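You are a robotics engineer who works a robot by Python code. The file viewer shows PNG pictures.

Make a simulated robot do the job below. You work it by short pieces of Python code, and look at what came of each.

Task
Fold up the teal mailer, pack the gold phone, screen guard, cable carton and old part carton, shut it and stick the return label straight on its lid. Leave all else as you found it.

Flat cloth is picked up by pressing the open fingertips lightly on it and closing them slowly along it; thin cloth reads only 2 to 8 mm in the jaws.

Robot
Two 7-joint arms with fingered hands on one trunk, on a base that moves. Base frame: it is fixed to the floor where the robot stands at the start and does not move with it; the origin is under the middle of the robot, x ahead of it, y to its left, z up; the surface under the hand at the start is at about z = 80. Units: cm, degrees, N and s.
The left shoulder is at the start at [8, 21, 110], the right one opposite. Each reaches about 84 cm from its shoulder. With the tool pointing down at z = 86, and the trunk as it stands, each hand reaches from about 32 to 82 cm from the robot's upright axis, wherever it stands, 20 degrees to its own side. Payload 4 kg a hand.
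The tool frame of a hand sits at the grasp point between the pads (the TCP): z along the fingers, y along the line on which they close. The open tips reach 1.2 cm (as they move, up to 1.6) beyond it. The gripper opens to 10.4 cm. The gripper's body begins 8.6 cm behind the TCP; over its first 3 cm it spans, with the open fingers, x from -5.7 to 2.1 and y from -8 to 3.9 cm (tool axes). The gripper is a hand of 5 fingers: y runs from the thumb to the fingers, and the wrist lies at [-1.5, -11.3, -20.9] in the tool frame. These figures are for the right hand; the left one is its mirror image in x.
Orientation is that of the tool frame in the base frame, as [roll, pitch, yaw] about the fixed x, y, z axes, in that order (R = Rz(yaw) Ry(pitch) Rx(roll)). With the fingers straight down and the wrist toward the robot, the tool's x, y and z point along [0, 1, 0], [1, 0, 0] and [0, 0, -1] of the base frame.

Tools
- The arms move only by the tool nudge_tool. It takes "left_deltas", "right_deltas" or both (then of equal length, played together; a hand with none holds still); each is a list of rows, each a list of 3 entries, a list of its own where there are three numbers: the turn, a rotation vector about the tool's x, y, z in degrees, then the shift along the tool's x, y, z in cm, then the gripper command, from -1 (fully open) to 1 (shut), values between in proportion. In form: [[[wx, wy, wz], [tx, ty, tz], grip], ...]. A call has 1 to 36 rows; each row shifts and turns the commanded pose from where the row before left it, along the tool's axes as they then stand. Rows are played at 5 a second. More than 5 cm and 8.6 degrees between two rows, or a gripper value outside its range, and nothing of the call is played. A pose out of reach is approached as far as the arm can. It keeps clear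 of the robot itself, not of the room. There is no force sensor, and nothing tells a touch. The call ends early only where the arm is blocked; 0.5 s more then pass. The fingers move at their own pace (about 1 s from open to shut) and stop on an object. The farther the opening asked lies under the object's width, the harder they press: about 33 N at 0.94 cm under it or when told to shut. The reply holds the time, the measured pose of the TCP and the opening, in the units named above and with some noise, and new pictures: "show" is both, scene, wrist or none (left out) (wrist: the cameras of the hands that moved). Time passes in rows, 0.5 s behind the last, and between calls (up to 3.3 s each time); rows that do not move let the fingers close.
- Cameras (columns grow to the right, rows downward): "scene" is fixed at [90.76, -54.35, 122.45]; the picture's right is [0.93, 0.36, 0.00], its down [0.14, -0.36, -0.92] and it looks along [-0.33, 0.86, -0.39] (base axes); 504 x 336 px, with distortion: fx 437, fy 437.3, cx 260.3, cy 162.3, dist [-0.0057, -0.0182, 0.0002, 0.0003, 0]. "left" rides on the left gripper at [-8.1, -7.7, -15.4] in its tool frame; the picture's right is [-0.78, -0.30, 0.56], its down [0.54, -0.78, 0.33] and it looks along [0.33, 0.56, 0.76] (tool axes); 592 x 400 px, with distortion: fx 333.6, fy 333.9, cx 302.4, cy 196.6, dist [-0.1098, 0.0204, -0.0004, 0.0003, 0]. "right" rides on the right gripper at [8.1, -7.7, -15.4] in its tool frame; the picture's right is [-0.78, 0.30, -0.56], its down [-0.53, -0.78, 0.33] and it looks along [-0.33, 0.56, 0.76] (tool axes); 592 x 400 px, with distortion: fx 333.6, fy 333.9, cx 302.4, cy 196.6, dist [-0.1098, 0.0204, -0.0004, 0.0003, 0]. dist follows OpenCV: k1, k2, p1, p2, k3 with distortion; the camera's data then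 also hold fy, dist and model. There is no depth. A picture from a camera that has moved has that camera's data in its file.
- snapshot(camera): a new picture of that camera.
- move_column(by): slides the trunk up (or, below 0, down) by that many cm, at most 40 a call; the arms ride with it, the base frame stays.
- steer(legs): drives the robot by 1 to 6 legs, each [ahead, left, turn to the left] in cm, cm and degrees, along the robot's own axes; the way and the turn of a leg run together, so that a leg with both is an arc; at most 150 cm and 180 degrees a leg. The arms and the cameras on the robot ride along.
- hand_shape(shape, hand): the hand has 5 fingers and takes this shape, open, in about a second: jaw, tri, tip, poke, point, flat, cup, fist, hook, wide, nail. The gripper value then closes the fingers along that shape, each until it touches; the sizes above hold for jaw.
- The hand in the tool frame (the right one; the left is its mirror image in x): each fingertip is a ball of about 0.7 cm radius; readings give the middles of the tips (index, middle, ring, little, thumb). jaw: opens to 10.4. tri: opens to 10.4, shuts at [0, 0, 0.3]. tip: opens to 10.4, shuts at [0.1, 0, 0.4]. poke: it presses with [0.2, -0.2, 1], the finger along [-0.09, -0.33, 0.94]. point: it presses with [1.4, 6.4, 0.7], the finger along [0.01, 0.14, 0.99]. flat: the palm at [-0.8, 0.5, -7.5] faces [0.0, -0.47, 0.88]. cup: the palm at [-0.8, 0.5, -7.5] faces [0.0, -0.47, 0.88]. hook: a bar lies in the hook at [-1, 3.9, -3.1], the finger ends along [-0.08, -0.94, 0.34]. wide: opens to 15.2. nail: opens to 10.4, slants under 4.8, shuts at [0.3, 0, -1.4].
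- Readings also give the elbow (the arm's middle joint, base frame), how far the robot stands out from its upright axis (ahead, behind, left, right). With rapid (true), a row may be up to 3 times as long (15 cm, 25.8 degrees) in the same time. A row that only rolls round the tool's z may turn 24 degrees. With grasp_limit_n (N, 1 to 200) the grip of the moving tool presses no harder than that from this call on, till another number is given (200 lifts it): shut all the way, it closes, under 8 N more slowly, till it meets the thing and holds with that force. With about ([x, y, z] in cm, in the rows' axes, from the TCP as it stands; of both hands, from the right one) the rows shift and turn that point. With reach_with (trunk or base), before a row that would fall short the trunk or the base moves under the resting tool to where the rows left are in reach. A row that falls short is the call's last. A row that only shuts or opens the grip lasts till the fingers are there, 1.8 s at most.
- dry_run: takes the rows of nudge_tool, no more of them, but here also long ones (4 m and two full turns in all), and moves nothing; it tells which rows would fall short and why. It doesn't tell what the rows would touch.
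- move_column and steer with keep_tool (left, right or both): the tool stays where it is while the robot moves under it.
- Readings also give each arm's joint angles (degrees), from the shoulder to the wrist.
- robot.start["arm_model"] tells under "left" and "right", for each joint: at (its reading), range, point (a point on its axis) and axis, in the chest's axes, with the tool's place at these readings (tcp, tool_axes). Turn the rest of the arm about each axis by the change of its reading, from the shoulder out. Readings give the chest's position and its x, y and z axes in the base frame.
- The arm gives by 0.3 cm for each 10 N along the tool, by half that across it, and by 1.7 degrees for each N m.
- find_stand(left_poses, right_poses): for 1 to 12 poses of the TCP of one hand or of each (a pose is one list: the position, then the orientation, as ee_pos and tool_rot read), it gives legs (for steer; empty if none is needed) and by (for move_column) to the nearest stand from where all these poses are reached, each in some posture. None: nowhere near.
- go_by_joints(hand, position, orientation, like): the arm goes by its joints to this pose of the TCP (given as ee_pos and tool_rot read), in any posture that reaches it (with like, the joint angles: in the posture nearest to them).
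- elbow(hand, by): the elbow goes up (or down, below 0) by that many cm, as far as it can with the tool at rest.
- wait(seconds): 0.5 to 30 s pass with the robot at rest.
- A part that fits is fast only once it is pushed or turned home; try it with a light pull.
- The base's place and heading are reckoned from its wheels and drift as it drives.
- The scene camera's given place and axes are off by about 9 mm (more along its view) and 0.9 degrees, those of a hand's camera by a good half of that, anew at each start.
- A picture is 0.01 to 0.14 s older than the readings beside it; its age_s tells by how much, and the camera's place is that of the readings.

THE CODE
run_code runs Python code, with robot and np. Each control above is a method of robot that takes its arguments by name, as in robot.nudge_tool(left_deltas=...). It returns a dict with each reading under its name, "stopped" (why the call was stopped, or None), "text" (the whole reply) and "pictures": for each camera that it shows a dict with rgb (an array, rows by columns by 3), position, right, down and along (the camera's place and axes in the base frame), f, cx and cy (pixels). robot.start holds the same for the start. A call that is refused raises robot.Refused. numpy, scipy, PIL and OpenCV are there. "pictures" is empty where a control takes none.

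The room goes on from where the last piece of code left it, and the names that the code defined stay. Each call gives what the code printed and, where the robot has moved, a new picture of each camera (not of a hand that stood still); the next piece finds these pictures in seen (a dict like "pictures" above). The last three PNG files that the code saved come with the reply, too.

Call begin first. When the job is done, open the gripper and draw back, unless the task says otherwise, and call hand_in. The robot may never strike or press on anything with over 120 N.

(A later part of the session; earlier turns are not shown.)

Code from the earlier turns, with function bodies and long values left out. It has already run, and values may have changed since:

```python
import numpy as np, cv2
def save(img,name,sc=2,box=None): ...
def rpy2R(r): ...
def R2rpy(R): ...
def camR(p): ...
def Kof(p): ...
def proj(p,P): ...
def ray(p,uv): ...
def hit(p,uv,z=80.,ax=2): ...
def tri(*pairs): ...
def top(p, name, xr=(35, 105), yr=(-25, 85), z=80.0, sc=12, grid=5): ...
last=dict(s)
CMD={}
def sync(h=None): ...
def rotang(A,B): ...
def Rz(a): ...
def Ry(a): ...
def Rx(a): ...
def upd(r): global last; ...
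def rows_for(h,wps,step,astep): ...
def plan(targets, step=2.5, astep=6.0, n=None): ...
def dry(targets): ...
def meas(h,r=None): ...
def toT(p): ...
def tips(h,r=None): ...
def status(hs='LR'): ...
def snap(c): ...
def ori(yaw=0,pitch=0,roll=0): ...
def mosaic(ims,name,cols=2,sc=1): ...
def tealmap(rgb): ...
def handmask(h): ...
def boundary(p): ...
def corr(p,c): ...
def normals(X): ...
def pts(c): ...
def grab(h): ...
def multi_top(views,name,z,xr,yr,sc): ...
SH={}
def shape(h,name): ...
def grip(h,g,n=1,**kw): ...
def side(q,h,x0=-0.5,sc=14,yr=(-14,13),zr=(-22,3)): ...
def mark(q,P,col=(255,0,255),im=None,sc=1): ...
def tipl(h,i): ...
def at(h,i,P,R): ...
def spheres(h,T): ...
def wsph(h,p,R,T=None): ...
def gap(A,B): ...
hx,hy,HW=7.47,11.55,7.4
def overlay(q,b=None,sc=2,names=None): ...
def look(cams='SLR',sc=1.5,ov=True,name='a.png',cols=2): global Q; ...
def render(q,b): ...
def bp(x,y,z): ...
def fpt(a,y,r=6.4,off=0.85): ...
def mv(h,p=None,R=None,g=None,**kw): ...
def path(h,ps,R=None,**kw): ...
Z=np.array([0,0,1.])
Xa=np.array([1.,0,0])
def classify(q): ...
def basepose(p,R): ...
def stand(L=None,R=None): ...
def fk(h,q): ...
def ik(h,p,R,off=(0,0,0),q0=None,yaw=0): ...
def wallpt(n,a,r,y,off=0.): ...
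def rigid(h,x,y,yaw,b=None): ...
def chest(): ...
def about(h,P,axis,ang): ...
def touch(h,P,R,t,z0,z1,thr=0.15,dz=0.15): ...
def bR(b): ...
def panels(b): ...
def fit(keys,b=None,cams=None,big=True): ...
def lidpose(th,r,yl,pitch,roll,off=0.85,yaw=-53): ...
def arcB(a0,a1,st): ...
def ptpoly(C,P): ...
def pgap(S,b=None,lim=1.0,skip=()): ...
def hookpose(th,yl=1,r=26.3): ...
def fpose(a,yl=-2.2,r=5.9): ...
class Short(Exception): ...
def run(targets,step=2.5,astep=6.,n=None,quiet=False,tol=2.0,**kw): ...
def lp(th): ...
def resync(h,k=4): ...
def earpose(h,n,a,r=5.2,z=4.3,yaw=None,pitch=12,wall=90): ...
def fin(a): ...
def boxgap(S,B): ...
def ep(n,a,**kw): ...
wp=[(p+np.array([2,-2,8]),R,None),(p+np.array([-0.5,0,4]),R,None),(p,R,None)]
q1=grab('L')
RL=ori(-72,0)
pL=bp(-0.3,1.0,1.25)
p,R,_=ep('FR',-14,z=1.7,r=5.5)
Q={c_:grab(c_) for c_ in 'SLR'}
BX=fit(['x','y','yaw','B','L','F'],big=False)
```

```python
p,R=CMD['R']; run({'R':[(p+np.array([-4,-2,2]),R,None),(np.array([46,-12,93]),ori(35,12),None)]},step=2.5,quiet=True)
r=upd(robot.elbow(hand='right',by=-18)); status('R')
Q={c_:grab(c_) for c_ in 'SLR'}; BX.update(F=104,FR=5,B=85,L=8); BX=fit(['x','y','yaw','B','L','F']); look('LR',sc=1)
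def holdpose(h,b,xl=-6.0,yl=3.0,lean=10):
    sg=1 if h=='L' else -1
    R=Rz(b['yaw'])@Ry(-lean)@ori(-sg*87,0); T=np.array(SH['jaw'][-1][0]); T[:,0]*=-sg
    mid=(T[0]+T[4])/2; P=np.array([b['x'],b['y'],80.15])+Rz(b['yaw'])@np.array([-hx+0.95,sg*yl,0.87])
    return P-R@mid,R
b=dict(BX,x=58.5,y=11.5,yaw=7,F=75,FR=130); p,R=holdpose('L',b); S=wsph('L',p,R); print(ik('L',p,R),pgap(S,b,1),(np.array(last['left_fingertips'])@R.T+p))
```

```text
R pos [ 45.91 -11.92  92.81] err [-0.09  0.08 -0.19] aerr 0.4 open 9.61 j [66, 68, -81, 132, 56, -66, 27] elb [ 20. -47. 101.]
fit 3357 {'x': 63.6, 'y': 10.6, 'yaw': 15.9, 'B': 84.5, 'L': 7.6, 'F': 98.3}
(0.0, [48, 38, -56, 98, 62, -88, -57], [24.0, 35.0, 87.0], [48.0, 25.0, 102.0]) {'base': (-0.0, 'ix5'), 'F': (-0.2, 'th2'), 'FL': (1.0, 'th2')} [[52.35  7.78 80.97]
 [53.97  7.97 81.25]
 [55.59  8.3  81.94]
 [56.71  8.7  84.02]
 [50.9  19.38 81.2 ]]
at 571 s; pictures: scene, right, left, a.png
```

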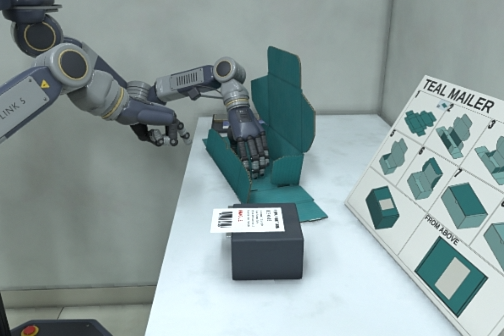

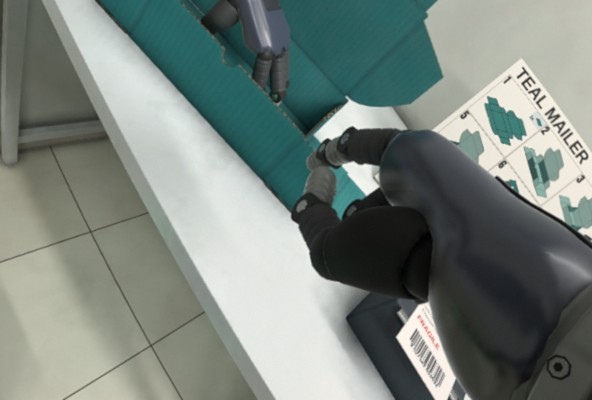

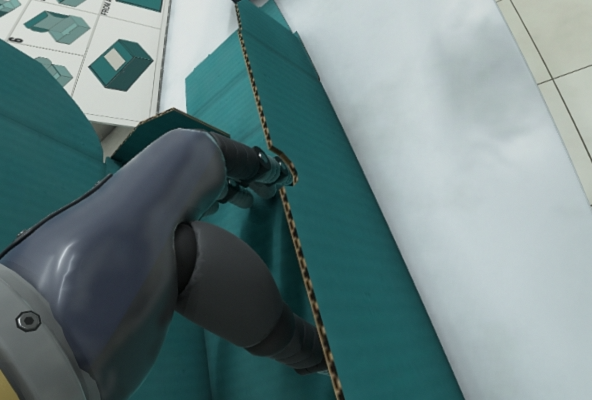

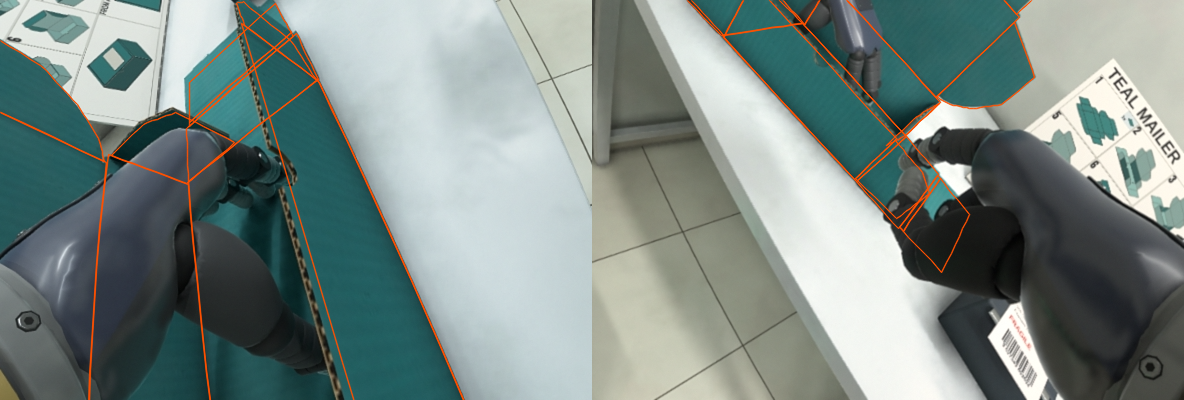

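```python
mv('L',CMD['L'][0]+1.1*Z,quiet=True)
p,R=holdpose('L',BX,lean=0); p=p+0.45*Z+1.2*Xa
bt=dict(BX,x=59.0,y=11.5,yaw=6); p2,R2=holdpose('L',bt,lean=0); p2=p2+0.45*Z+1.2*Xa
run({'L':[(p,R,None),(p2,R2,None)]},step=0.7,astep=1.5)
BX.update(bt); Q={c_:grab(c_) for c_ in 'SLR'}; BX=fit(['x','y','yaw','B','L','F'])
mv('L',CMD['L'][0]-1.1*Z,step=0.6,quiet=True)
p3,R3=holdpose('L',BX,lean=10); cur=tips('L'); want=np.array(last['left_fingertips'])@R3.T+p3; dx=(cur[[0,4]].mean(0)-want[[0,4]].mean(0))*np.array([1,1,0]); print(dx)
mv('L',p3+dx*0.5-0.65*Z,R3,step=0.5,astep=2)
Q={c_:grab(c_) for c_ in 'SLR'}; BX['F']=80; BX=fit(['x','y','yaw','B','L','F']); look('SR',sc=1)
```

```text
L pos [53.7  13.92 81.82] err [0.05 0.21 0.07] aerr 0.3 open 9.71 j [40, 46, -52, 86, 69, -92, -55] elb [26. 35. 90.]
fit 3017 {'x': 59.1, 'y': 11.1, 'yaw': 9.9, 'B': 84.0, 'L': 6.7, 'F': 94.1}
[ 1.39  1.05 -0.  ]
L pos [53.26 13.73 81.26] err [0.24 0.33 0.57] aerr 0.8 open 9.21 j [46, 38, -56, 98, 60, -86, -56] elb [22. 35. 88.]
fit 3626 {'x': 59.0, 'y': 11.2, 'yaw': 9.9, 'B': 83.1, 'L': 8.1, 'F': 77.9}
at 587 s; pictures: scene, left, a.png
```

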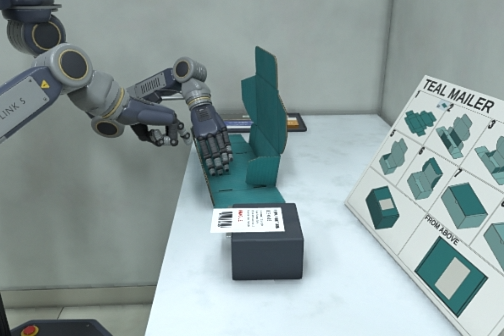

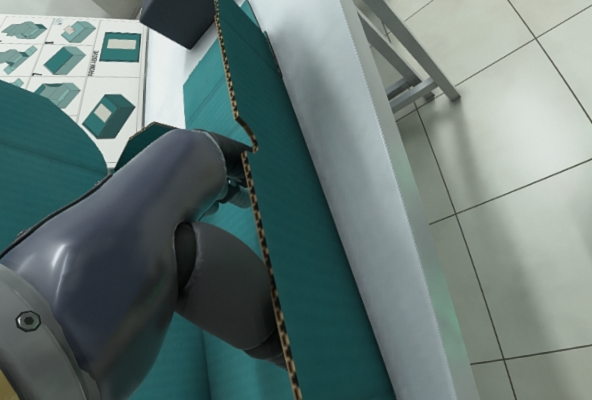

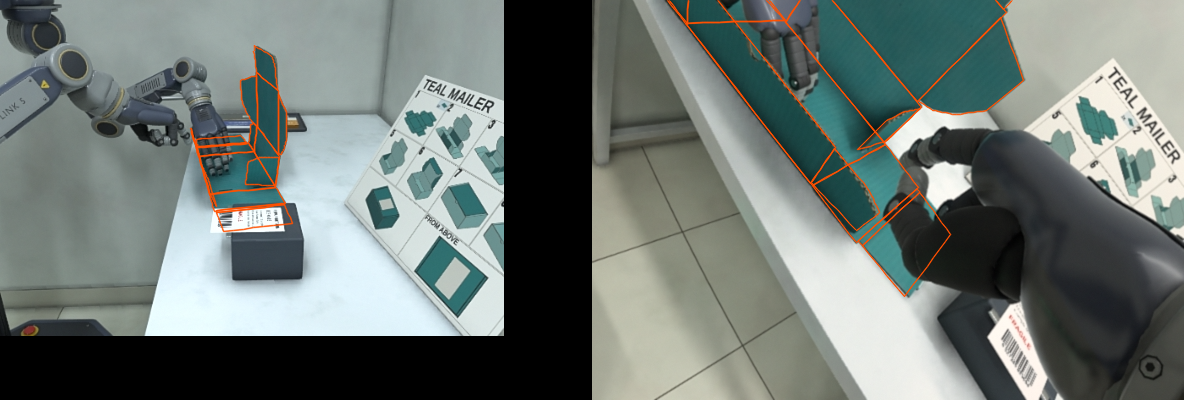

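```python
def ep(n,a,h='R',wall=None,**kw):
    return (*earpose(h,n,a,wall=wall or (BX['B'] if n[0]=='B' else BX['F']),**kw),None)
for a in(-14,45,90,130):
    p,R_,_=ep('FR',a,z=3.8,r=5.4); S=wsph('R',p,R_); print(a,gap(S,wsph('L',*meas('L'))),pgap(S,dict(BX,FR=max(a,0)),0.5),pgap(wsph('L',*meas('L')),dict(BX,FR=max(a,0)),0.5,('base',)))
p,R,_=ep('FR',-14,z=3.8,r=5.4)
run({'R':[(p+np.array([-1.5,-1,6]),R,None),(p,R,None)]},step=2.5,quiet=True)
run({'R':[ep('FR',a,z=3.8,r=5.4) for a in range(-4,52,9)]},step=3,astep=8)
Q={c_:grab(c_) for c_ in 'SLR'}; BX.update(FR=48); BX=fit(['x','y','yaw','F','FR'],big=False); look('LR',sc=1)
```

```text
-14 (np.float64(12.7), (20, 24)) {} {'F': (0.3, 'tb1')}
45 (np.float64(10.9), (20, 24)) {'FR': (-0.0, 'ix4')} {'F': (0.3, 'tb1')}
90 (np.float64(7.5), (20, 24)) {'FR': (-0.0, 'ix5')} {'F': (0.3, 'tb1')}
130 (np.float64(3.8), (20, 24)) {'FR': (-0.1, 'ix5')} {'F': (0.3, 'tb1')}
R pos [ 54.15 -10.21  82.54] err [ 0.09  0.05 -0.07] aerr 0.2 open 9.61 j [58, 66, -95, 104, 68, -42, -5] elb [ 23. -46. 100.]
fit 3473 {'x': 59.0, 'y': 11.0, 'yaw': 10.1, 'F': 79.1, 'FR': 52.9}
at 597 s; pictures: scene, right, a.png
```

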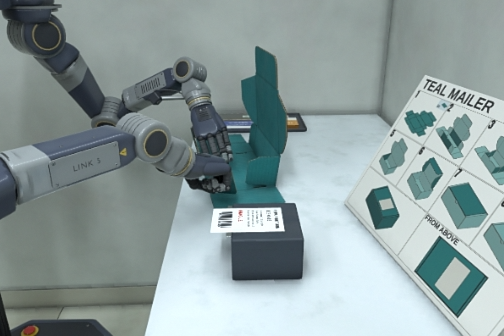

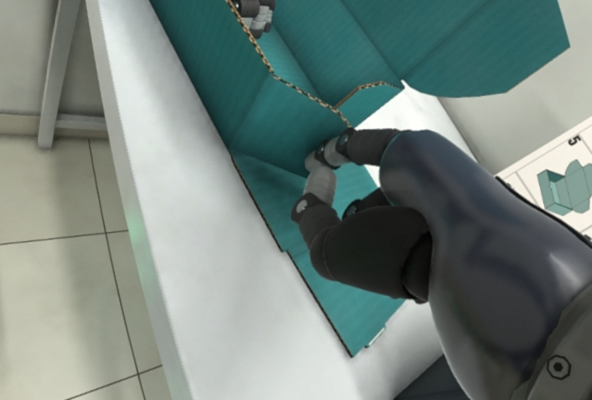

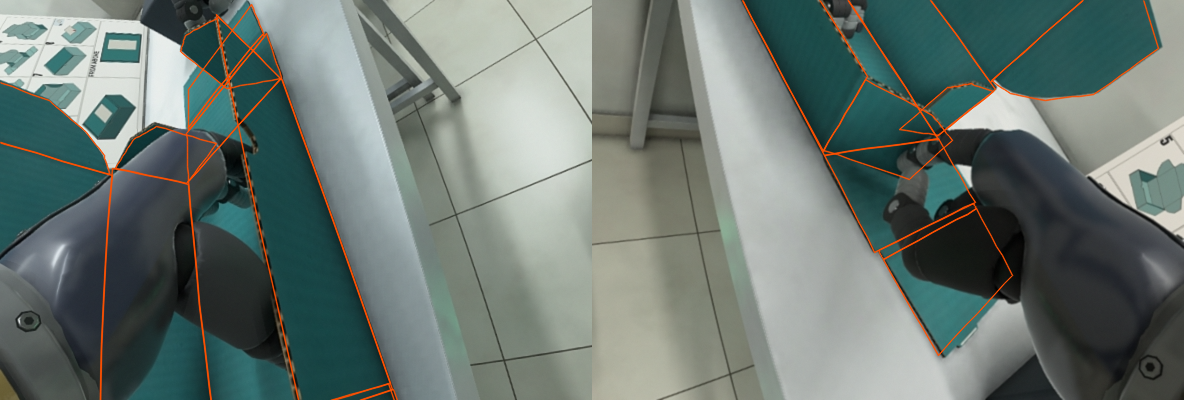

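```python
run({'R':[ep('FR',a,z=3.8,r=5.4) for a in range(59,132,8)]},step=3,astep=8); q1=grab('R')
run({'R':[ep('FR',a,z=3.8,r=5.4) for a in range(122,60,-12)]},step=3,astep=8,quiet=True)
mv('R',CMD['R'][0]+np.array([0,-3,9]),ori(45,10),quiet=True)
Q={c_:grab(c_) for c_ in 'SLR'}; BX.update(FR=95); BX=fit(['x','y','yaw','F'],big=False); mosaic([q1['rgb'],overlay(Q['R'],sc=1)],'a.png')
```

```text
R pos [56.59 -4.   82.69] err [ 0.12  0.06 -0.03] aerr 0.2 open 9.61 j [41, 67, -87, 85, 96, -49, -40] elb [ 31. -41. 100.]
fit 3416 {'x': 59.0, 'y': 11.0, 'yaw': 10.2, 'F': 78.3}
at 608 s; pictures: scene, right, a.png
```

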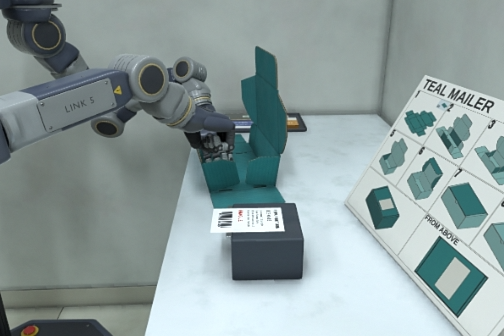

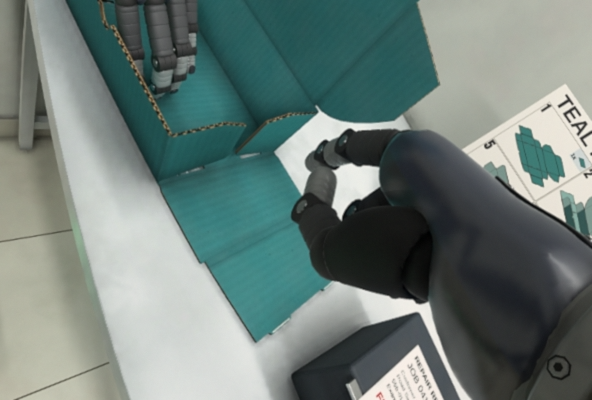

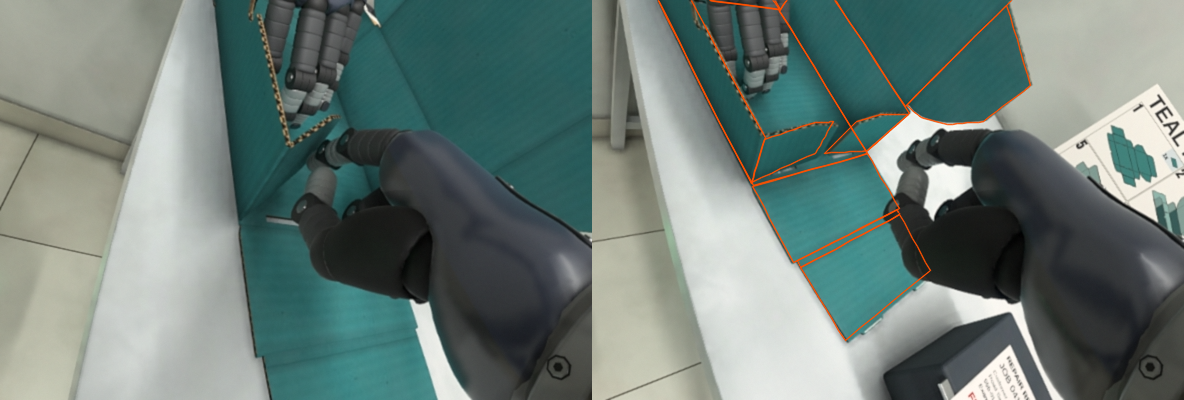

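```python
mv('R',[46,-14,96],ori(40,10),quiet=True)
p,R=CMD['L']; run({'L':[(p+np.array([2.5,0,1.2]),ori(-78,0),None),(p+np.array([2.5,0,12]),None,None),([48,30,97],ori(-35,10),None)]},step=2,quiet=True)
shape('R','jaw'); shape('L','point'); grip('L',1); resync('L',2); resync('R',2)
Q={c_:grab(c_) for c_ in 'SLR'}; BX['F']=90; BX=fit(['x','y','yaw','F','B','L']); 
RH=ori(BX['yaw']+68,0); pH=bp(2.2,-3.0,1.25); SHo=wsph('R',pH,RH); print(ik('R',pH,RH),pgap(SHo,dict(BX,BL=130,B=78),1,('base',)))
TRAY=(np.array([52,41,80]),np.array([82.5,59,84]))
for a in(-14,0,45,90,130):
    p,R_,_=ep('BL',a,h='L',wall=77); S=wsph('L',p,R_); print(a,p,ik('L',p,R_),gap(S,SHo),pgap(S,dict(BX,BL=max(a,0),B=77),0.5),boxgap(S,TRAY))
look('LR',sc=1)
```

```text
fit 2558 {'x': 59.0, 'y': 11.3, 'yaw': 10.0, 'F': 91.8, 'B': 82.4, 'L': 9.1}
(0.0, [3, 73, -77, 51, 91, -59, -39], [41.0, -25.0, 102.0], [61.0, -3.0, 102.0]) {'FR': (0.6, 'th2'), 'B': (-0.9, 'lt4'), 'L': (-0.3, 'lt2')}
-14 [65.35 34.78 83.52] (0.0, [41, 65, -31, 34, 78, -92, -86], [32.0, 38.0, 98.0], [60.0, 49.0, 102.0]) (np.float64(12.5), (20, 24)) {} (4.3, 'th2')
0 [64.07 34.92 83.52] (0.0, [43, 63, -32, 39, 78, -93, -84], [31.0, 39.0, 97.0], [59.0, 50.0, 102.0]) (np.float64(12.4), (21, 24)) {'BL': (-0.5, 'ix4')} (4.2, 'th2')
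45 [59.39 33.04 83.52] (0.0, [53, 49, -35, 67, 74, -90, -66], [25.0, 39.0, 91.0], [52.0, 47.0, 102.0]) (np.float64(11.1), (21, 24)) {'BL': (-0.2, 'ix4')} (6.1, 'th1')
90 [56.8  28.72 83.52] (0.0, [58, 37, -40, 88, 65, -84, -48], [21.0, 36.0, 87.0], [47.0, 40.0, 102.0]) (np.float64(7.7), (20, 18)) {'BL': (0.0, 'ix5')} (9.2, 'lt5')
130 [57.15 24.59 83.52] (0.0, [56, 31, -44, 99, 52, -78, -31], [20.0, 33.0, 85.0], [45.0, 34.0, 102.0]) (np.float64(4.1), (20, 18)) {'BL': (-0.1, 'ix5')} (12.5, 'fl1')
at 629 s; pictures: scene, right, left, a.png
```

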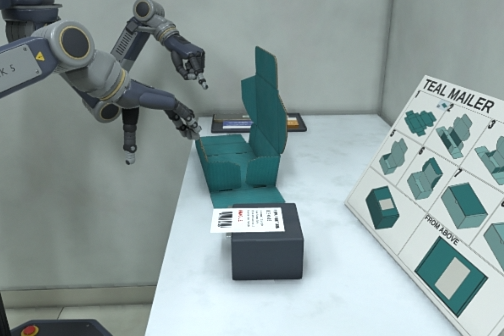

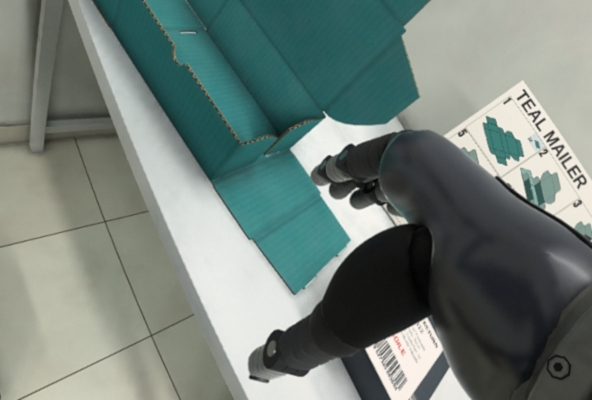

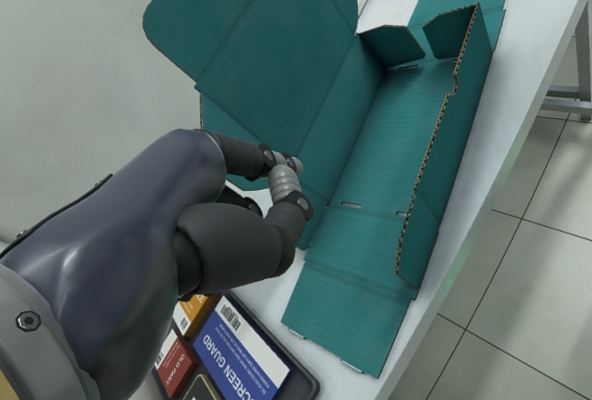

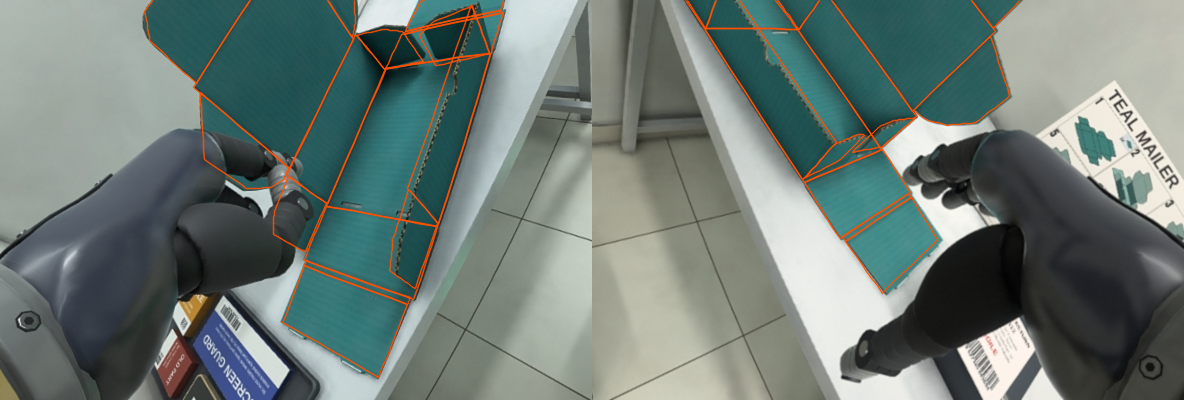

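```python
BX['F']=86
p0=bp(0.0,-2.5,1.25)
run({'R':[(bp(-4,-6,13),RH,-1),(p0+9*Z,RH,-1),(p0+1.2*Z,RH,-1)]},step=3,quiet=True); mv('R',p0-0.55*Z,step=0.6,quiet=True); mv('R',bp(2.0,-2.8,1.25)-0.6*Z,step=0.5)
Q={c_:grab(c_) for c_ in 'SLR'}; BX=fit(['x','y','yaw','B','L'],big=False)
kw=dict(h='L',z=3.8,r=5.4)
p,R,_=ep('BL',-14,yaw=70,**kw)
wp=[(p+np.array([-10,1,8]),R,None),(p+np.array([0,1,6]),R,None),(p,R,None)]
print([pgap(wsph('L',a,b),BX,0.5) for a,b,_ in wp],[(wsph('L',a,b)[:,1]+wsph('L',a,b)[:,3]).max() for a,b,_ in wp],dry({'L':wp}).split('\n')[0])
run({'L':wp},step=2.5)
run({'L':[ep('BL',a,yaw=70-max(a,0)*0.13,**kw) for a in range(-4,52,9)]},step=3,astep=8)
Q={c_:grab(c_) for c_ in 'SLR'}; BX.update(BL=48); BX=fit(['x','y','yaw','B','BL'],big=False); look('LR',sc=1)
```

```text
R pos [61.43  8.84 81.33] err [-0.05 -0.03  0.53] aerr 1.0 open 9.56 j [6, 74, -82, 54, 95, -55, -40] elb [ 40. -26. 104.]
fit 5994 {'x': 59.3, 'y': 11.5, 'yaw': 9.4, 'B': 74.7, 'L': 9.8}
[{}, {}, {}] [np.float64(54.72458887338849), np.float64(54.72458887338849), np.float64(53.72458887338849)] every row is in reach
L pos [65.51 34.77 83.02] err [ 0.06 -0.21 -0.  ] aerr 0.2 open 0.0 j [43, 62, -34, 41, 78, -88, -80] elb [29. 39. 97.]
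L pos [59.47 32.87 82.92] err [ 0.16 -0.06 -0.1 ] aerr 0.4 open 9.61 j [54, 48, -37, 70, 74, -88, -65] elb [23. 39. 91.]
fit 5706 {'x': 59.3, 'y': 11.7, 'yaw': 9.9, 'B': 71.9, 'BL': 48.3}
at 652 s; pictures: scene, right, left, a.png
```

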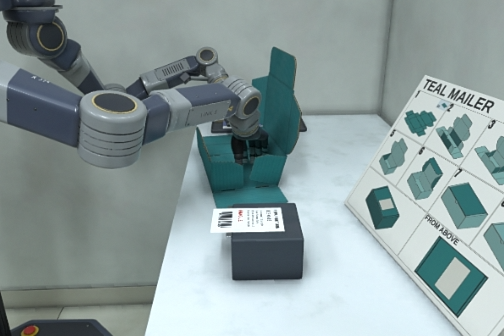

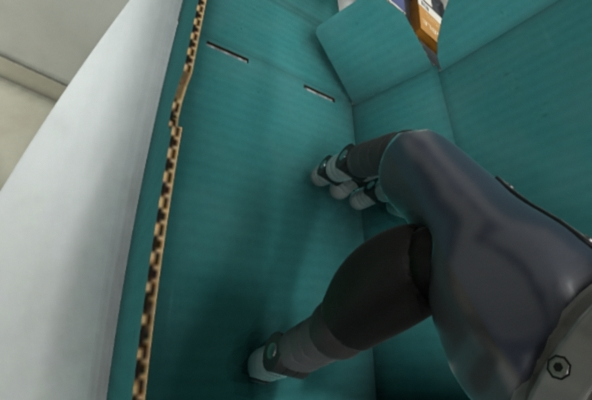

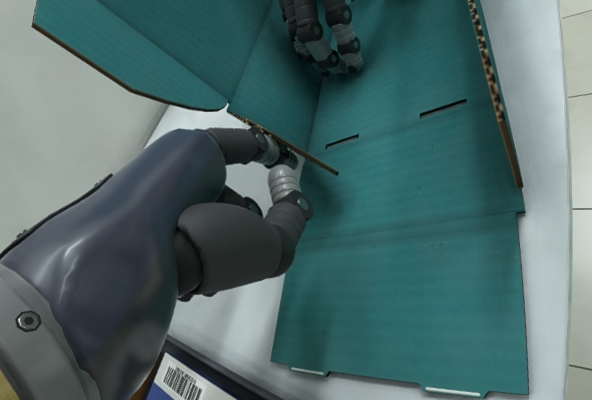

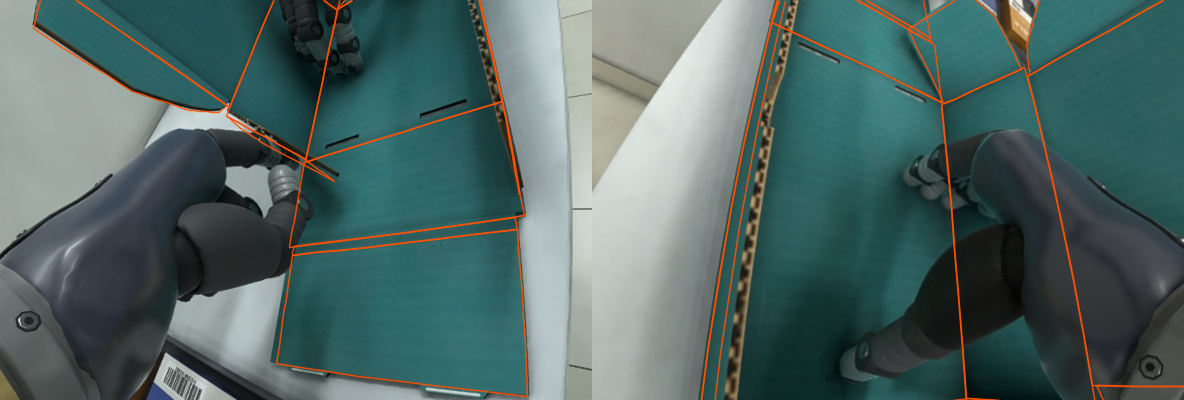

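```python
run({'L':[ep('BL',a,yaw=np.interp(a,[50,130],[63,44]),**kw) for a in range(59,132,8)]},step=3,astep=8); q1=grab('L')
run({'L':[ep('BL',a,yaw=np.interp(a,[50,130],[63,44]),**kw) for a in range(122,60,-12)]},step=3,astep=8,quiet=True)
mv('L',CMD['L'][0]+np.array([-6,3,9]),ori(-40,10),quiet=True)
BX.update(BL=94)
mv('R',CMD['R'][0]+1.4*Z,quiet=True)
RH2=Rz(BX['yaw'])@Ry(-8)@ori(72,0); pH=bp(-4.3,-2.8,1.25); T=np.array(last['right_fingertips']); print((T@RH2.T+pH-bp(0,0,0))@Rz(BX['yaw']))
for F in(70,75,80): print(F,pgap(wsph('R',pH,RH2),dict(BX,F=F,FL=130),1,('base',)))
mv('R',bp(-2.0,-2.8,1.25)+0.8*Z,step=0.8,quiet=True); mv('R',CMD['R'][0]-1.4*Z,step=0.6,quiet=True)
mv('R',pH-0.6*Z,RH2,step=0.5,astep=2)
Q={c_:grab(c_) for c_ in 'SLR'}; BX.update(F=78,B=82); BX=fit(['x','y','yaw','B','L','F']); mosaic([q1['rgb'],overlay(Q['L'],sc=1)],'a.png')
```

```text
L pos [57.75 25.16 82.75] err [0.06 0.01 0.08] aerr 0.4 open 0.0 j [56, 31, -43, 96, 53, -77, -36] elb [18. 33. 86.]
[[-3.04  2.85  1.12]
 [-1.4   2.44  1.26]
 [ 0.16  2.05  1.78]
 [ 1.19  1.05  3.86]
 [-6.13 -8.41  0.83]]
70 {'F': (0.7, 'th5'), 'FR': (1.0, 'th2')}
75 {'F': (0.3, 'th2')}
80 {'F': (-0.2, 'th2')}
R pos [55.64  8.11 81.27] err [ 0.06 -0.04  0.47] aerr 0.8 open 9.33 j [16, 75, -90, 77, 84, -47, -28] elb [ 38. -31. 104.]
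fit 2733 {'x': 58.9, 'y': 11.1, 'yaw': 8.7, 'B': 74.0, 'L': 11.2, 'F': 100.6}
at 670 s; pictures: scene, right, left, a.png
```

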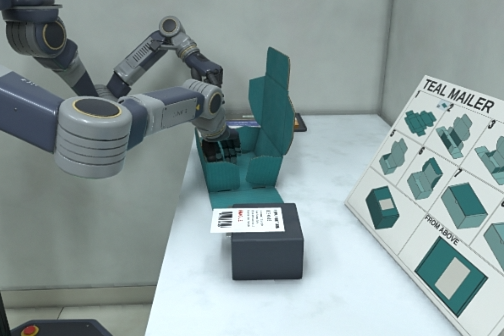

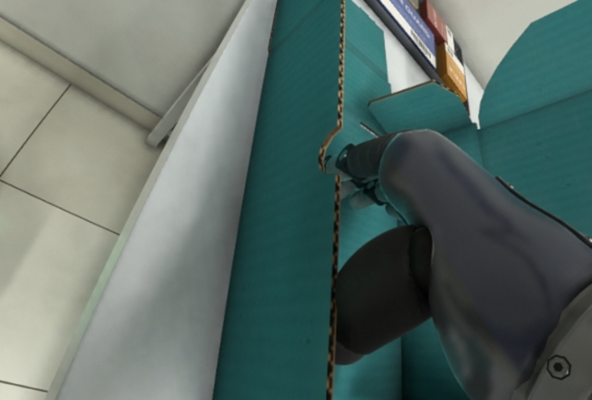

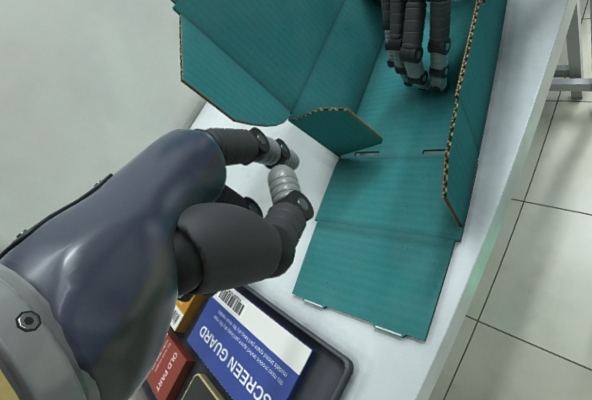

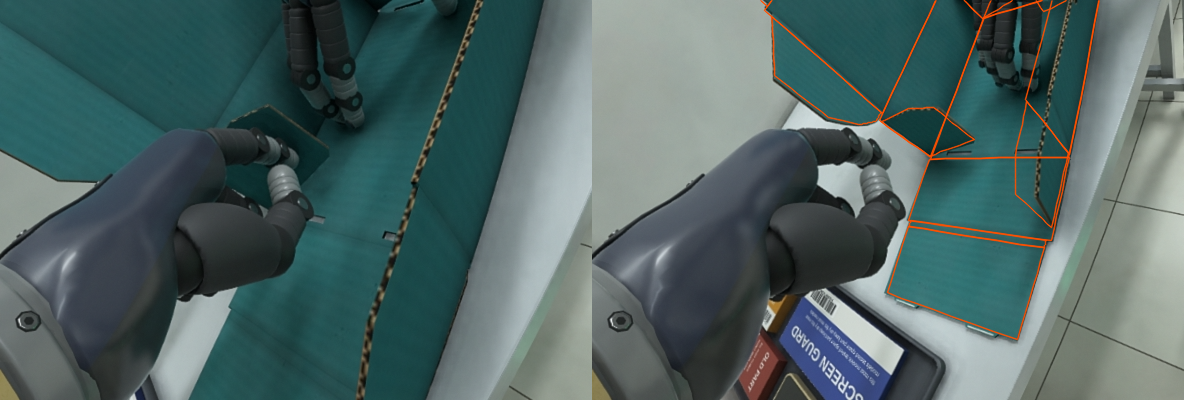

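```python
def edist(q,P,px):
    u=proj(q,np.concatenate([np.linspace(P[i],P[(i+1)%len(P)],60) for i in range(len(P))])) if len(P)>2 else proj(q,np.linspace(P[0],P[1],200))
    return np.array([np.linalg.norm(u-np.array(a),axis=1).min() for a in px])
def ang(key,name,idx,cam,px,rng=40):
    q=Q[cam] if isinstance(cam,str) else cam
    A=np.arange(BX[key]-rng,BX[key]+rng,0.5); c_=[edist(q,panels(dict(BX,**{key:a}))[name][list(idx)],px).mean() for a in A]
    i=int(np.argmin(c_)); print(key,'=',round(A[i],1),'px',round(c_[i],1)); return float(A[i])
BX['F']=ang('F','F',(2,3),'L',[(459,100),(470,35)]); ang('F','F',(2,3),'R',[(339,60),(333,300)])
RH2=Rz(BX['yaw'])@Ry(-15)@ori(74,0); T=np.array(last['right_fingertips']); mid=(T[0]+T[4])/2
p=bp(-4.9,-2.8,0.87)-RH2@mid; print((T@RH2.T+p-bp(0,0,0))@Rz(BX['yaw']))
mv('R',p-0.55*Z,RH2,step=0.5,astep=2); Q={c_:grab(c_) for c_ in 'SLR'}
```

```text
F = 86.6 px 30.5
F = 126.1 px 133.8
[[-3.71  2.83  1.1 ]
 [-2.07  2.32  1.45]
 [-0.59  2.15  2.15]
 [ 0.26  1.41  4.41]
 [-6.09 -8.43  0.64]]
R pos [54.84  7.62 81.48] err [0.19 0.11 0.76] aerr 0.9 open 9.12 j [19, 74, -93, 85, 73, -43, -21] elb [ 37. -33. 104.]
at 675 s; pictures: scene, right
```

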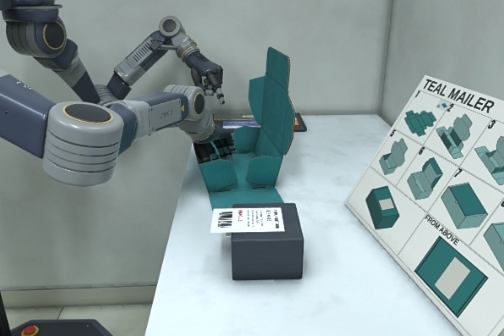

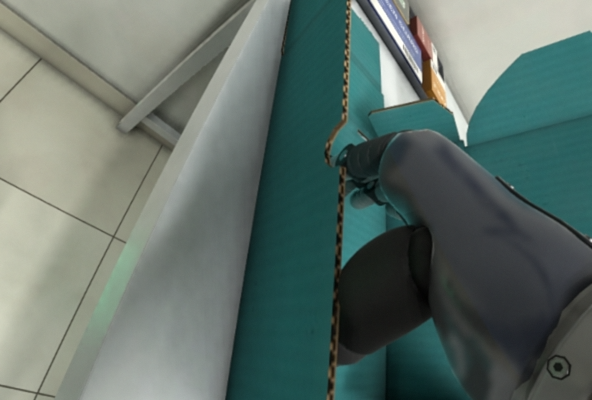

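```python
BX=fit(['x','y','yaw','B','L'],big=False)
BX['F']=ang('F','F',(1,2),'R',[(343,100),(333,330)])
if BX['F']<83:
    p,R,_=ep('FL',-14,**kw)
    wp=[(p+np.array([2,1,9]),R,None),(p+np.array([-1,0,5]),R,None),(p,R,None)]
    print([gap(wsph('L',*ep('FL',a,**kw)[:2]),wsph('R',*meas('R'))) for a in(-14,50,90,130)],dry({'L':wp+[ep('FL',a,**kw) for a in(50,130)]}).split('\n')[0])
    run({'L':wp},step=2.5)
    run({'L':[ep('FL',a,**kw) for a in range(-4,52,9)]},step=3,astep=8)
    Q={c_:grab(c_) for c_ in 'SLR'}; BX.update(FL=48); BX=fit(['x','y','yaw'],big=False); look('LR',sc=1)
```

```text
fit 3144 {'x': 58.9, 'y': 11.1, 'yaw': 8.8, 'B': 74.5, 'L': 11.1}
F = 75.6 px 1.4
[(np.float64(12.7), (20, 18)), (np.float64(10.6), (20, 18)), (np.float64(7.2), (20, 24)), (np.float64(3.7), (20, 24))] every row is in reach
L pos [40.4  28.49 82.58] err [-0.06 -0.18 -0.05] aerr 0.3 open 0.0 j [85, -8, -36, 130, 40, -97, -51] elb [10. 16. 83.]
L pos [47.19 29.9  82.6 ] err [ 0.01 -0.02 -0.03] aerr 0.2 open 9.6 j [79, 17, -44, 112, 54, -91, -46] elb [11. 28. 83.]
fit 1993 {'x': 58.9, 'y': 11.1, 'yaw': 7.6}
at 686 s; pictures: scene, left, a.png
```

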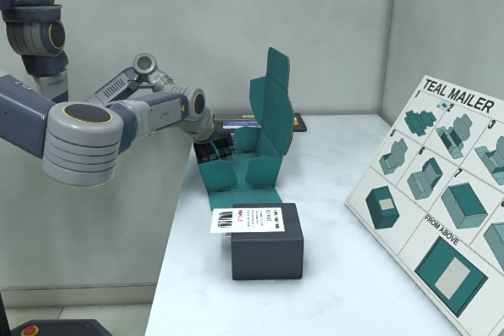

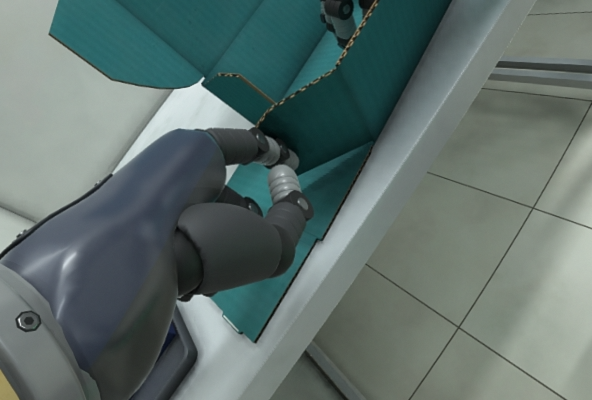

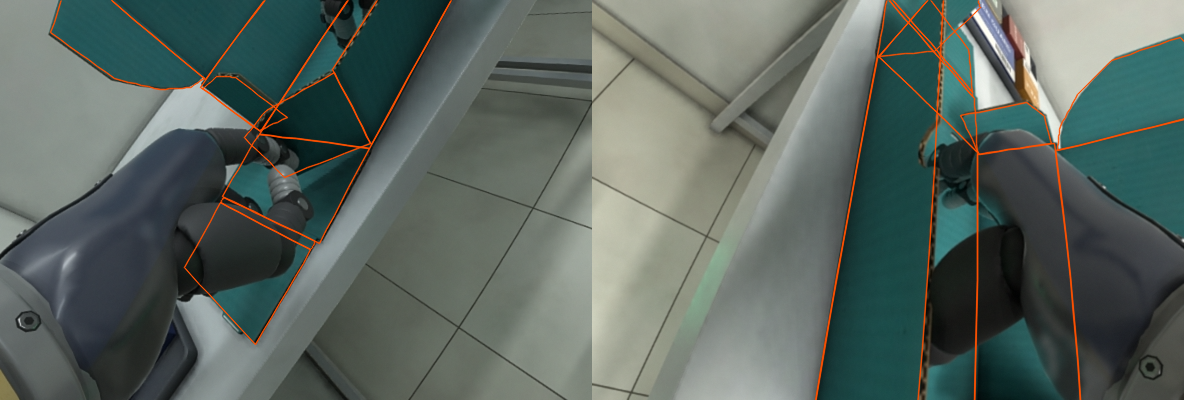

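```python
run({'L':[ep('FL',a,**kw) for a in range(59,132,8)]},step=3,astep=8)
run({'L':[ep('FL',a,**kw) for a in range(122,60,-12)]},step=3,astep=8,quiet=True)
mv('L',CMD['L'][0]+np.array([0,3,10]),ori(-45,10),quiet=True)
BX.update(FL=94)
p,R=CMD['R']; run({'R':[(p+np.array([2.5,0.3,1.2]),ori(78,0),None),(p+np.array([2.5,0.3,12]),None,None),([50,-6,97],ori(45,5),None)]},step=2,quiet=True)
Q={c_:grab(c_) for c_ in 'SLR'}; BX['F']=87; BX=fit(['x','y','yaw','B','L']); look('LR',sc=1.3)
```

```text
L pos [51.71 24.44 82.67] err [ 0.22 -0.1  -0.07] aerr 0.2 open 0.01 j [64, 32, -46, 98, 68, -90, -53] elb [16. 35. 86.]
fit 2745 {'x': 59.0, 'y': 10.9, 'yaw': 8.1, 'B': 74.8, 'L': 10.9}
at 700 s; pictures: scene, right, left, a.png
```

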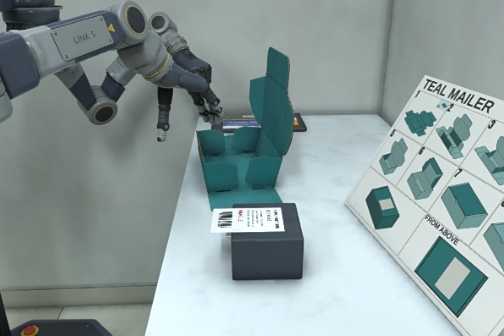

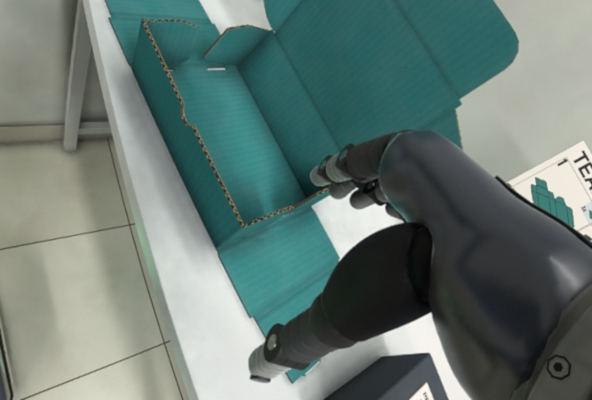

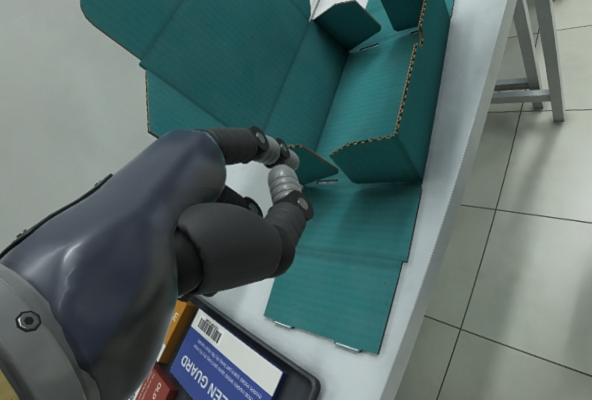

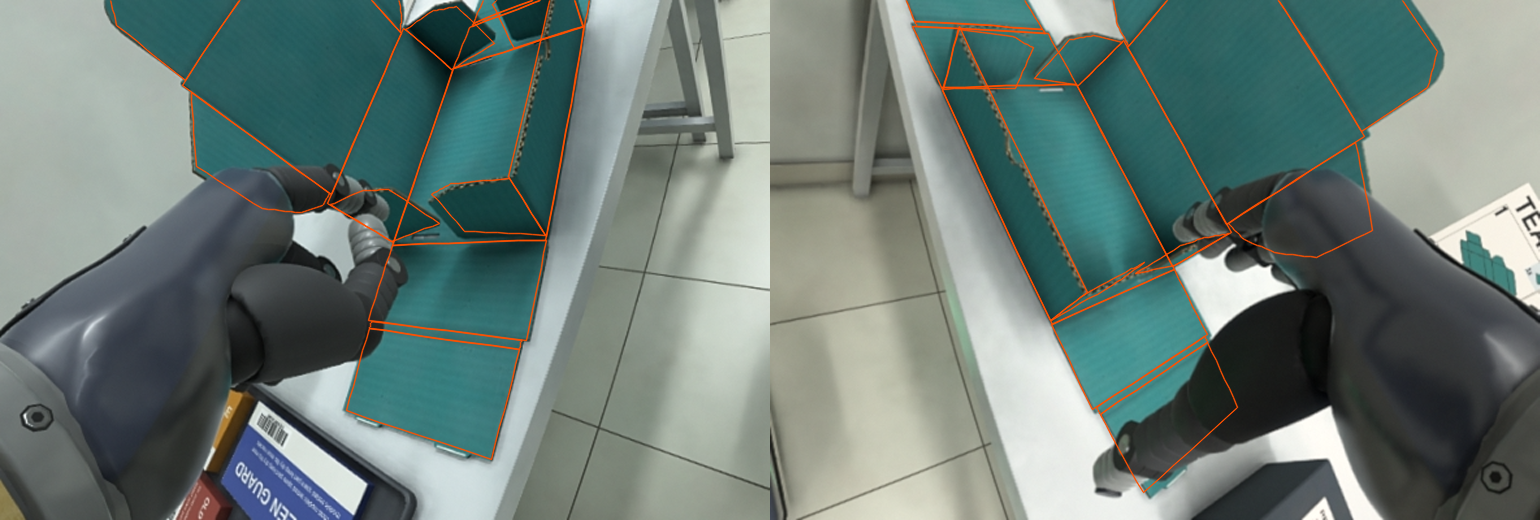

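```python
BX['F']=ang('F','F',(1,2),'L',[(408,90),(400,120)])
Rg=ori(BX['yaw'],3); pg=wallpt('F',BX['F'],5.0,-2.4)
wp=[(pg+9*Z,Rg,0.2),(pg,Rg,0.2)]; print(dry({'R':wp}).split('\n')[0],gap(wsph('R',pg+9*Z,Rg),wsph('L',*meas('L'))))
mv('L',[52,36,96],ori(-45,10),quiet=True)
run({'R':wp},step=2,astep=7)
grip('R',1,grasp_limit_n=200); upd(robot.wait(seconds=0.5)); print(last['right_fingertips'])
p,R=rigid('R',56.2,11.0,11); mv('R',p,R,step=0.4,astep=1)
BX.update(x=56.2,y=11,yaw=11); Q={c_:grab(c_) for c_ in 'SLR'}; BX=fit(['x','y','yaw','B','L']); look('SL',sc=1)
```

```text
F = 82.5 px 0.6
every row is in reach (np.float64(15.2), (0, 0))
R pos [51.31  7.22 85.13] err [-0.02 -0.13  0.02] aerr 0.2 open 4.02 j [4, 88, -102, 97, 45, -78, 94] elb [ 41. -25. 112.]
[[0.55, 0.56, 0.4], [-1.36, 0.4, 0.23], [-2.73, 0.29, -0.03], [-4.29, 0.15, -1.23], [0.18, -0.58, 0.2]]
R pos [48.76  7.   85.12] err [ 0.08 -0.1   0.01] aerr 0.3 open 0.0 j [5, 90, -102, 103, 45, -79, 95] elb [ 41. -26. 112.]
fit 3445 {'x': 56.0, 'y': 9.7, 'yaw': 1.9, 'B': 77.2, 'L': 10.2}
at 708 s; pictures: scene, right, left, a.png
```

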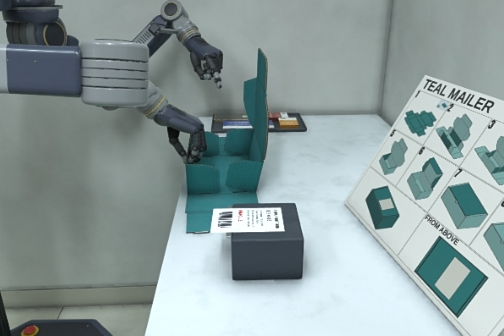

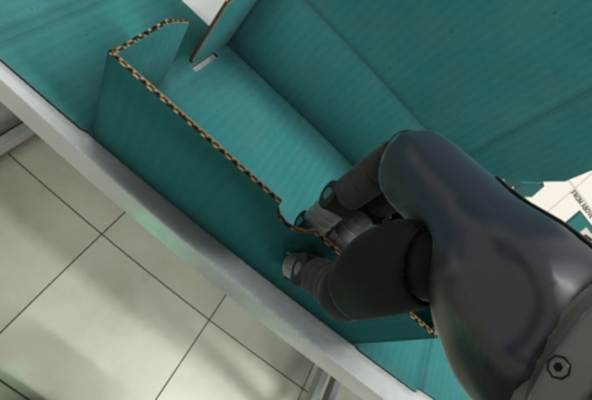

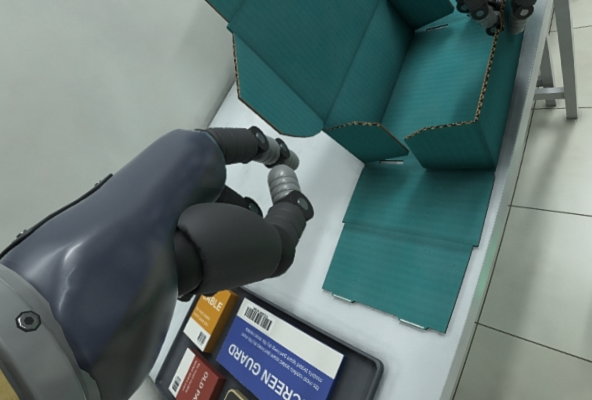

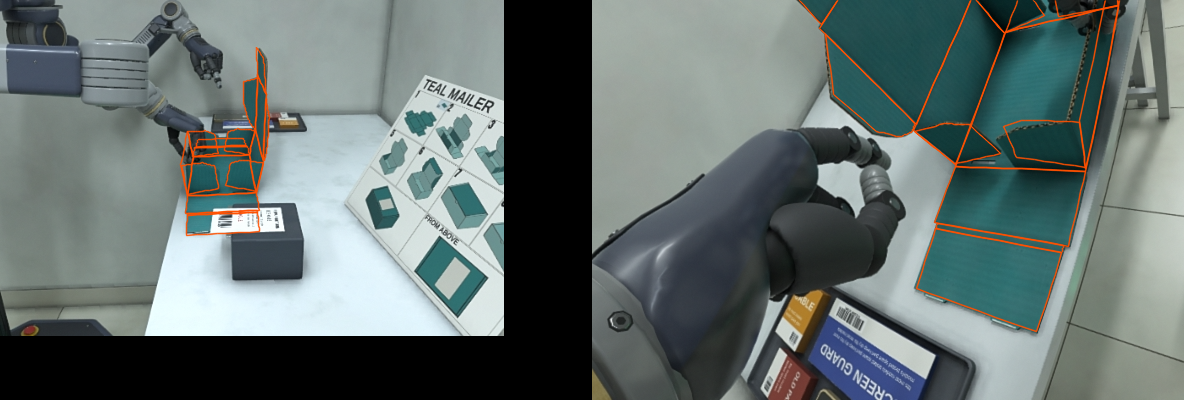

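```python
p,R=rigid('R',56.0,11.2,11); mv('R',p,R,step=0.4,astep=1)
BX.update(x=56,y=11.2,yaw=11,F=90); Q={c_:grab(c_) for c_ in 'SLR'}; BX=fit(['x','y','yaw','B','L'])
tL=tipl('L',0); RL=ori(BX['yaw']-78,15)
def bk(a,y=9.6): return (wallpt('B',a,6.0,y,0.87)-RL@tL,RL,None)
p=bk(66)[0]; wp=[(p+np.array([-6,12,6]),RL,None),(p+np.array([-0.5,9,2]),RL,None),bk(66),bk(76),bk(85),bk(93)]
print([pgap(wsph('L',a,b),dict(BX,B=B_),0.4) for (a,b,_),B_ in zip(wp,[77,77,77,77,85,91])],dry({'L':wp}).split('\n')[0],[(wsph('L',a,b)[:,1]+wsph('L',a,b)[:,3]).max().round() for a,b,_ in wp])
```

```text
R pos [49.07  7.34 85.05] err [-0.13 -0.17 -0.06] aerr 0.2 open 0.0 j [8, 90, -102, 103, 44, -72, 86] elb [ 40. -28. 112.]
fit 3443 {'x': 55.9, 'y': 10.9, 'yaw': 8.7, 'B': 82.4, 'L': 3.3}
[{}, {}, {'L': (-0.0, 'ix2'), 'DL': (-0.0, 'ix2')}, {'B': (-0.4, 'ix4'), 'L': (-0.8, 'ix3'), 'DL': (-0.9, 'ix2')}, {'B': (-0.3, 'ix4'), 'L': (-0.5, 'ix3'), 'DL': (-0.5, 'ix3')}, {'B': (-0.4, 'ix4'), 'L': (-0.4, 'ix4'), 'DL': (-0.3, 'ix3')}] every row is in reach [np.float64(60.0), np.float64(57.0), np.float64(48.0), np.float64(48.0), np.float64(48.0), np.float64(48.0)]
at 711 s; pictures: scene, right
```

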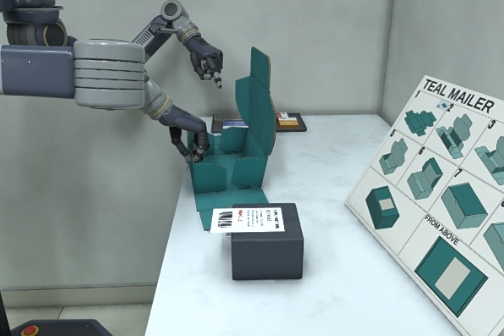

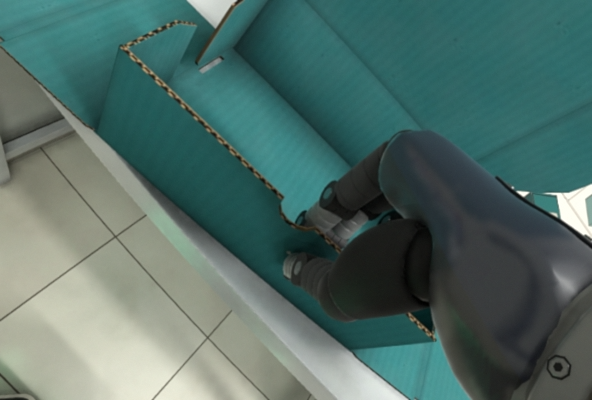

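```python
RL=ori(BX['yaw']-80,24)
def tp(x,y,z,R=None,h='L',i=0): 
    R=RL if R is None else R
    return (bp(x,y,z)-R@tipl(h,i),R,None)
wp=[tp(0,15,12),tp(4,14.2,5),tp(10.3,14,4.6),tp(10.3,9.8,4.6),tp(9.2,9.8,4.6),tp(8.05,9.8,4.6)]
print([pgap(wsph('L',a,b),dict(BX,B=B_),0.4) for (a,b,_),B_ in zip(wp,[78,78,78,78,80,92])],dry({'L':wp}).split('\n')[0],[(wsph('L',a,b)[:,1]+wsph('L',a,b)[:,3]).max().round() for a,b,_ in wp],[boxgap(wsph('L',a,b),TRAY)[0] for a,b,_ in wp])
run({'L':wp[:3]},step=2.5); run({'L':wp[3:]},step=0.6)
Q={c_:grab(c_) for c_ in 'SLR'}; BX['B']=90; BX=fit(['x','y','yaw','B','L'],big=False); im1=overlay(Q['S'],sc=1)
upd(robot.wait(seconds=2))
run({'L':[wp[3],wp[2],wp[1],tp(-2,18,13,ori(-50,15))]},step=2)
Q={c_:grab(c_) for c_ in 'SLR'}; BX['B']=84; BX=fit(['x','y','yaw','B','L'],big=False); mosaic([im1,overlay(Q['S'],sc=1)],'a.png')
```

```text
[{}, {}, {}, {'B': (0.1, 'ix3'), 'BL': (0.3, 'ix3'), 'L': (0.2, 'ix3'), 'DL': (0.2, 'ix3')}, {'B': (-0.7, 'ix3'), 'BL': (-0.4, 'ix3'), 'L': (-0.3, 'ix3'), 'DL': (-0.5, 'ix3')}, {'B': (-0.3, 'ix3'), 'BL': (-0.2, 'ix3'), 'L': (-0.1, 'ix3'), 'DL': (-0.1, 'ix3')}] every row is in reach [np.float64(54.0), np.float64(54.0), np.float64(55.0), np.float64(51.0), np.float64(51.0), np.float64(50.0)] [9.8, 4.5, 3.7, 5.3, 5.3, 5.4]
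L pos [63.66 31.86 82.08] err [ 0.18 -0.18 -0.1 ] aerr 0.4 open 9.6 j [42, 61, -33, 33, 90, -95, -94] elb [29. 39. 96.]
L pos [62.09 27.42 82.07] err [ 0.19 -0.13 -0.11] aerr 0.4 open 9.6 j [45, 53, -36, 50, 90, -91, -85] elb [27. 38. 93.]
fit 3356 {'x': 55.9, 'y': 10.8, 'yaw': 9.3, 'B': 92.8, 'L': 6.9}
L pos [48.39 33.72 91.65] err [ 0.13 -0.1   0.12] aerr 0.4 open 9.6 j [72, 43, -35, 97, 81, -102, -50] elb [16. 39. 89.]
fit 3036 {'x': 55.7, 'y': 10.8, 'yaw': 9.6, 'B': 88.0, 'L': 9.9}
at 723 s; pictures: scene, left, a.png
```

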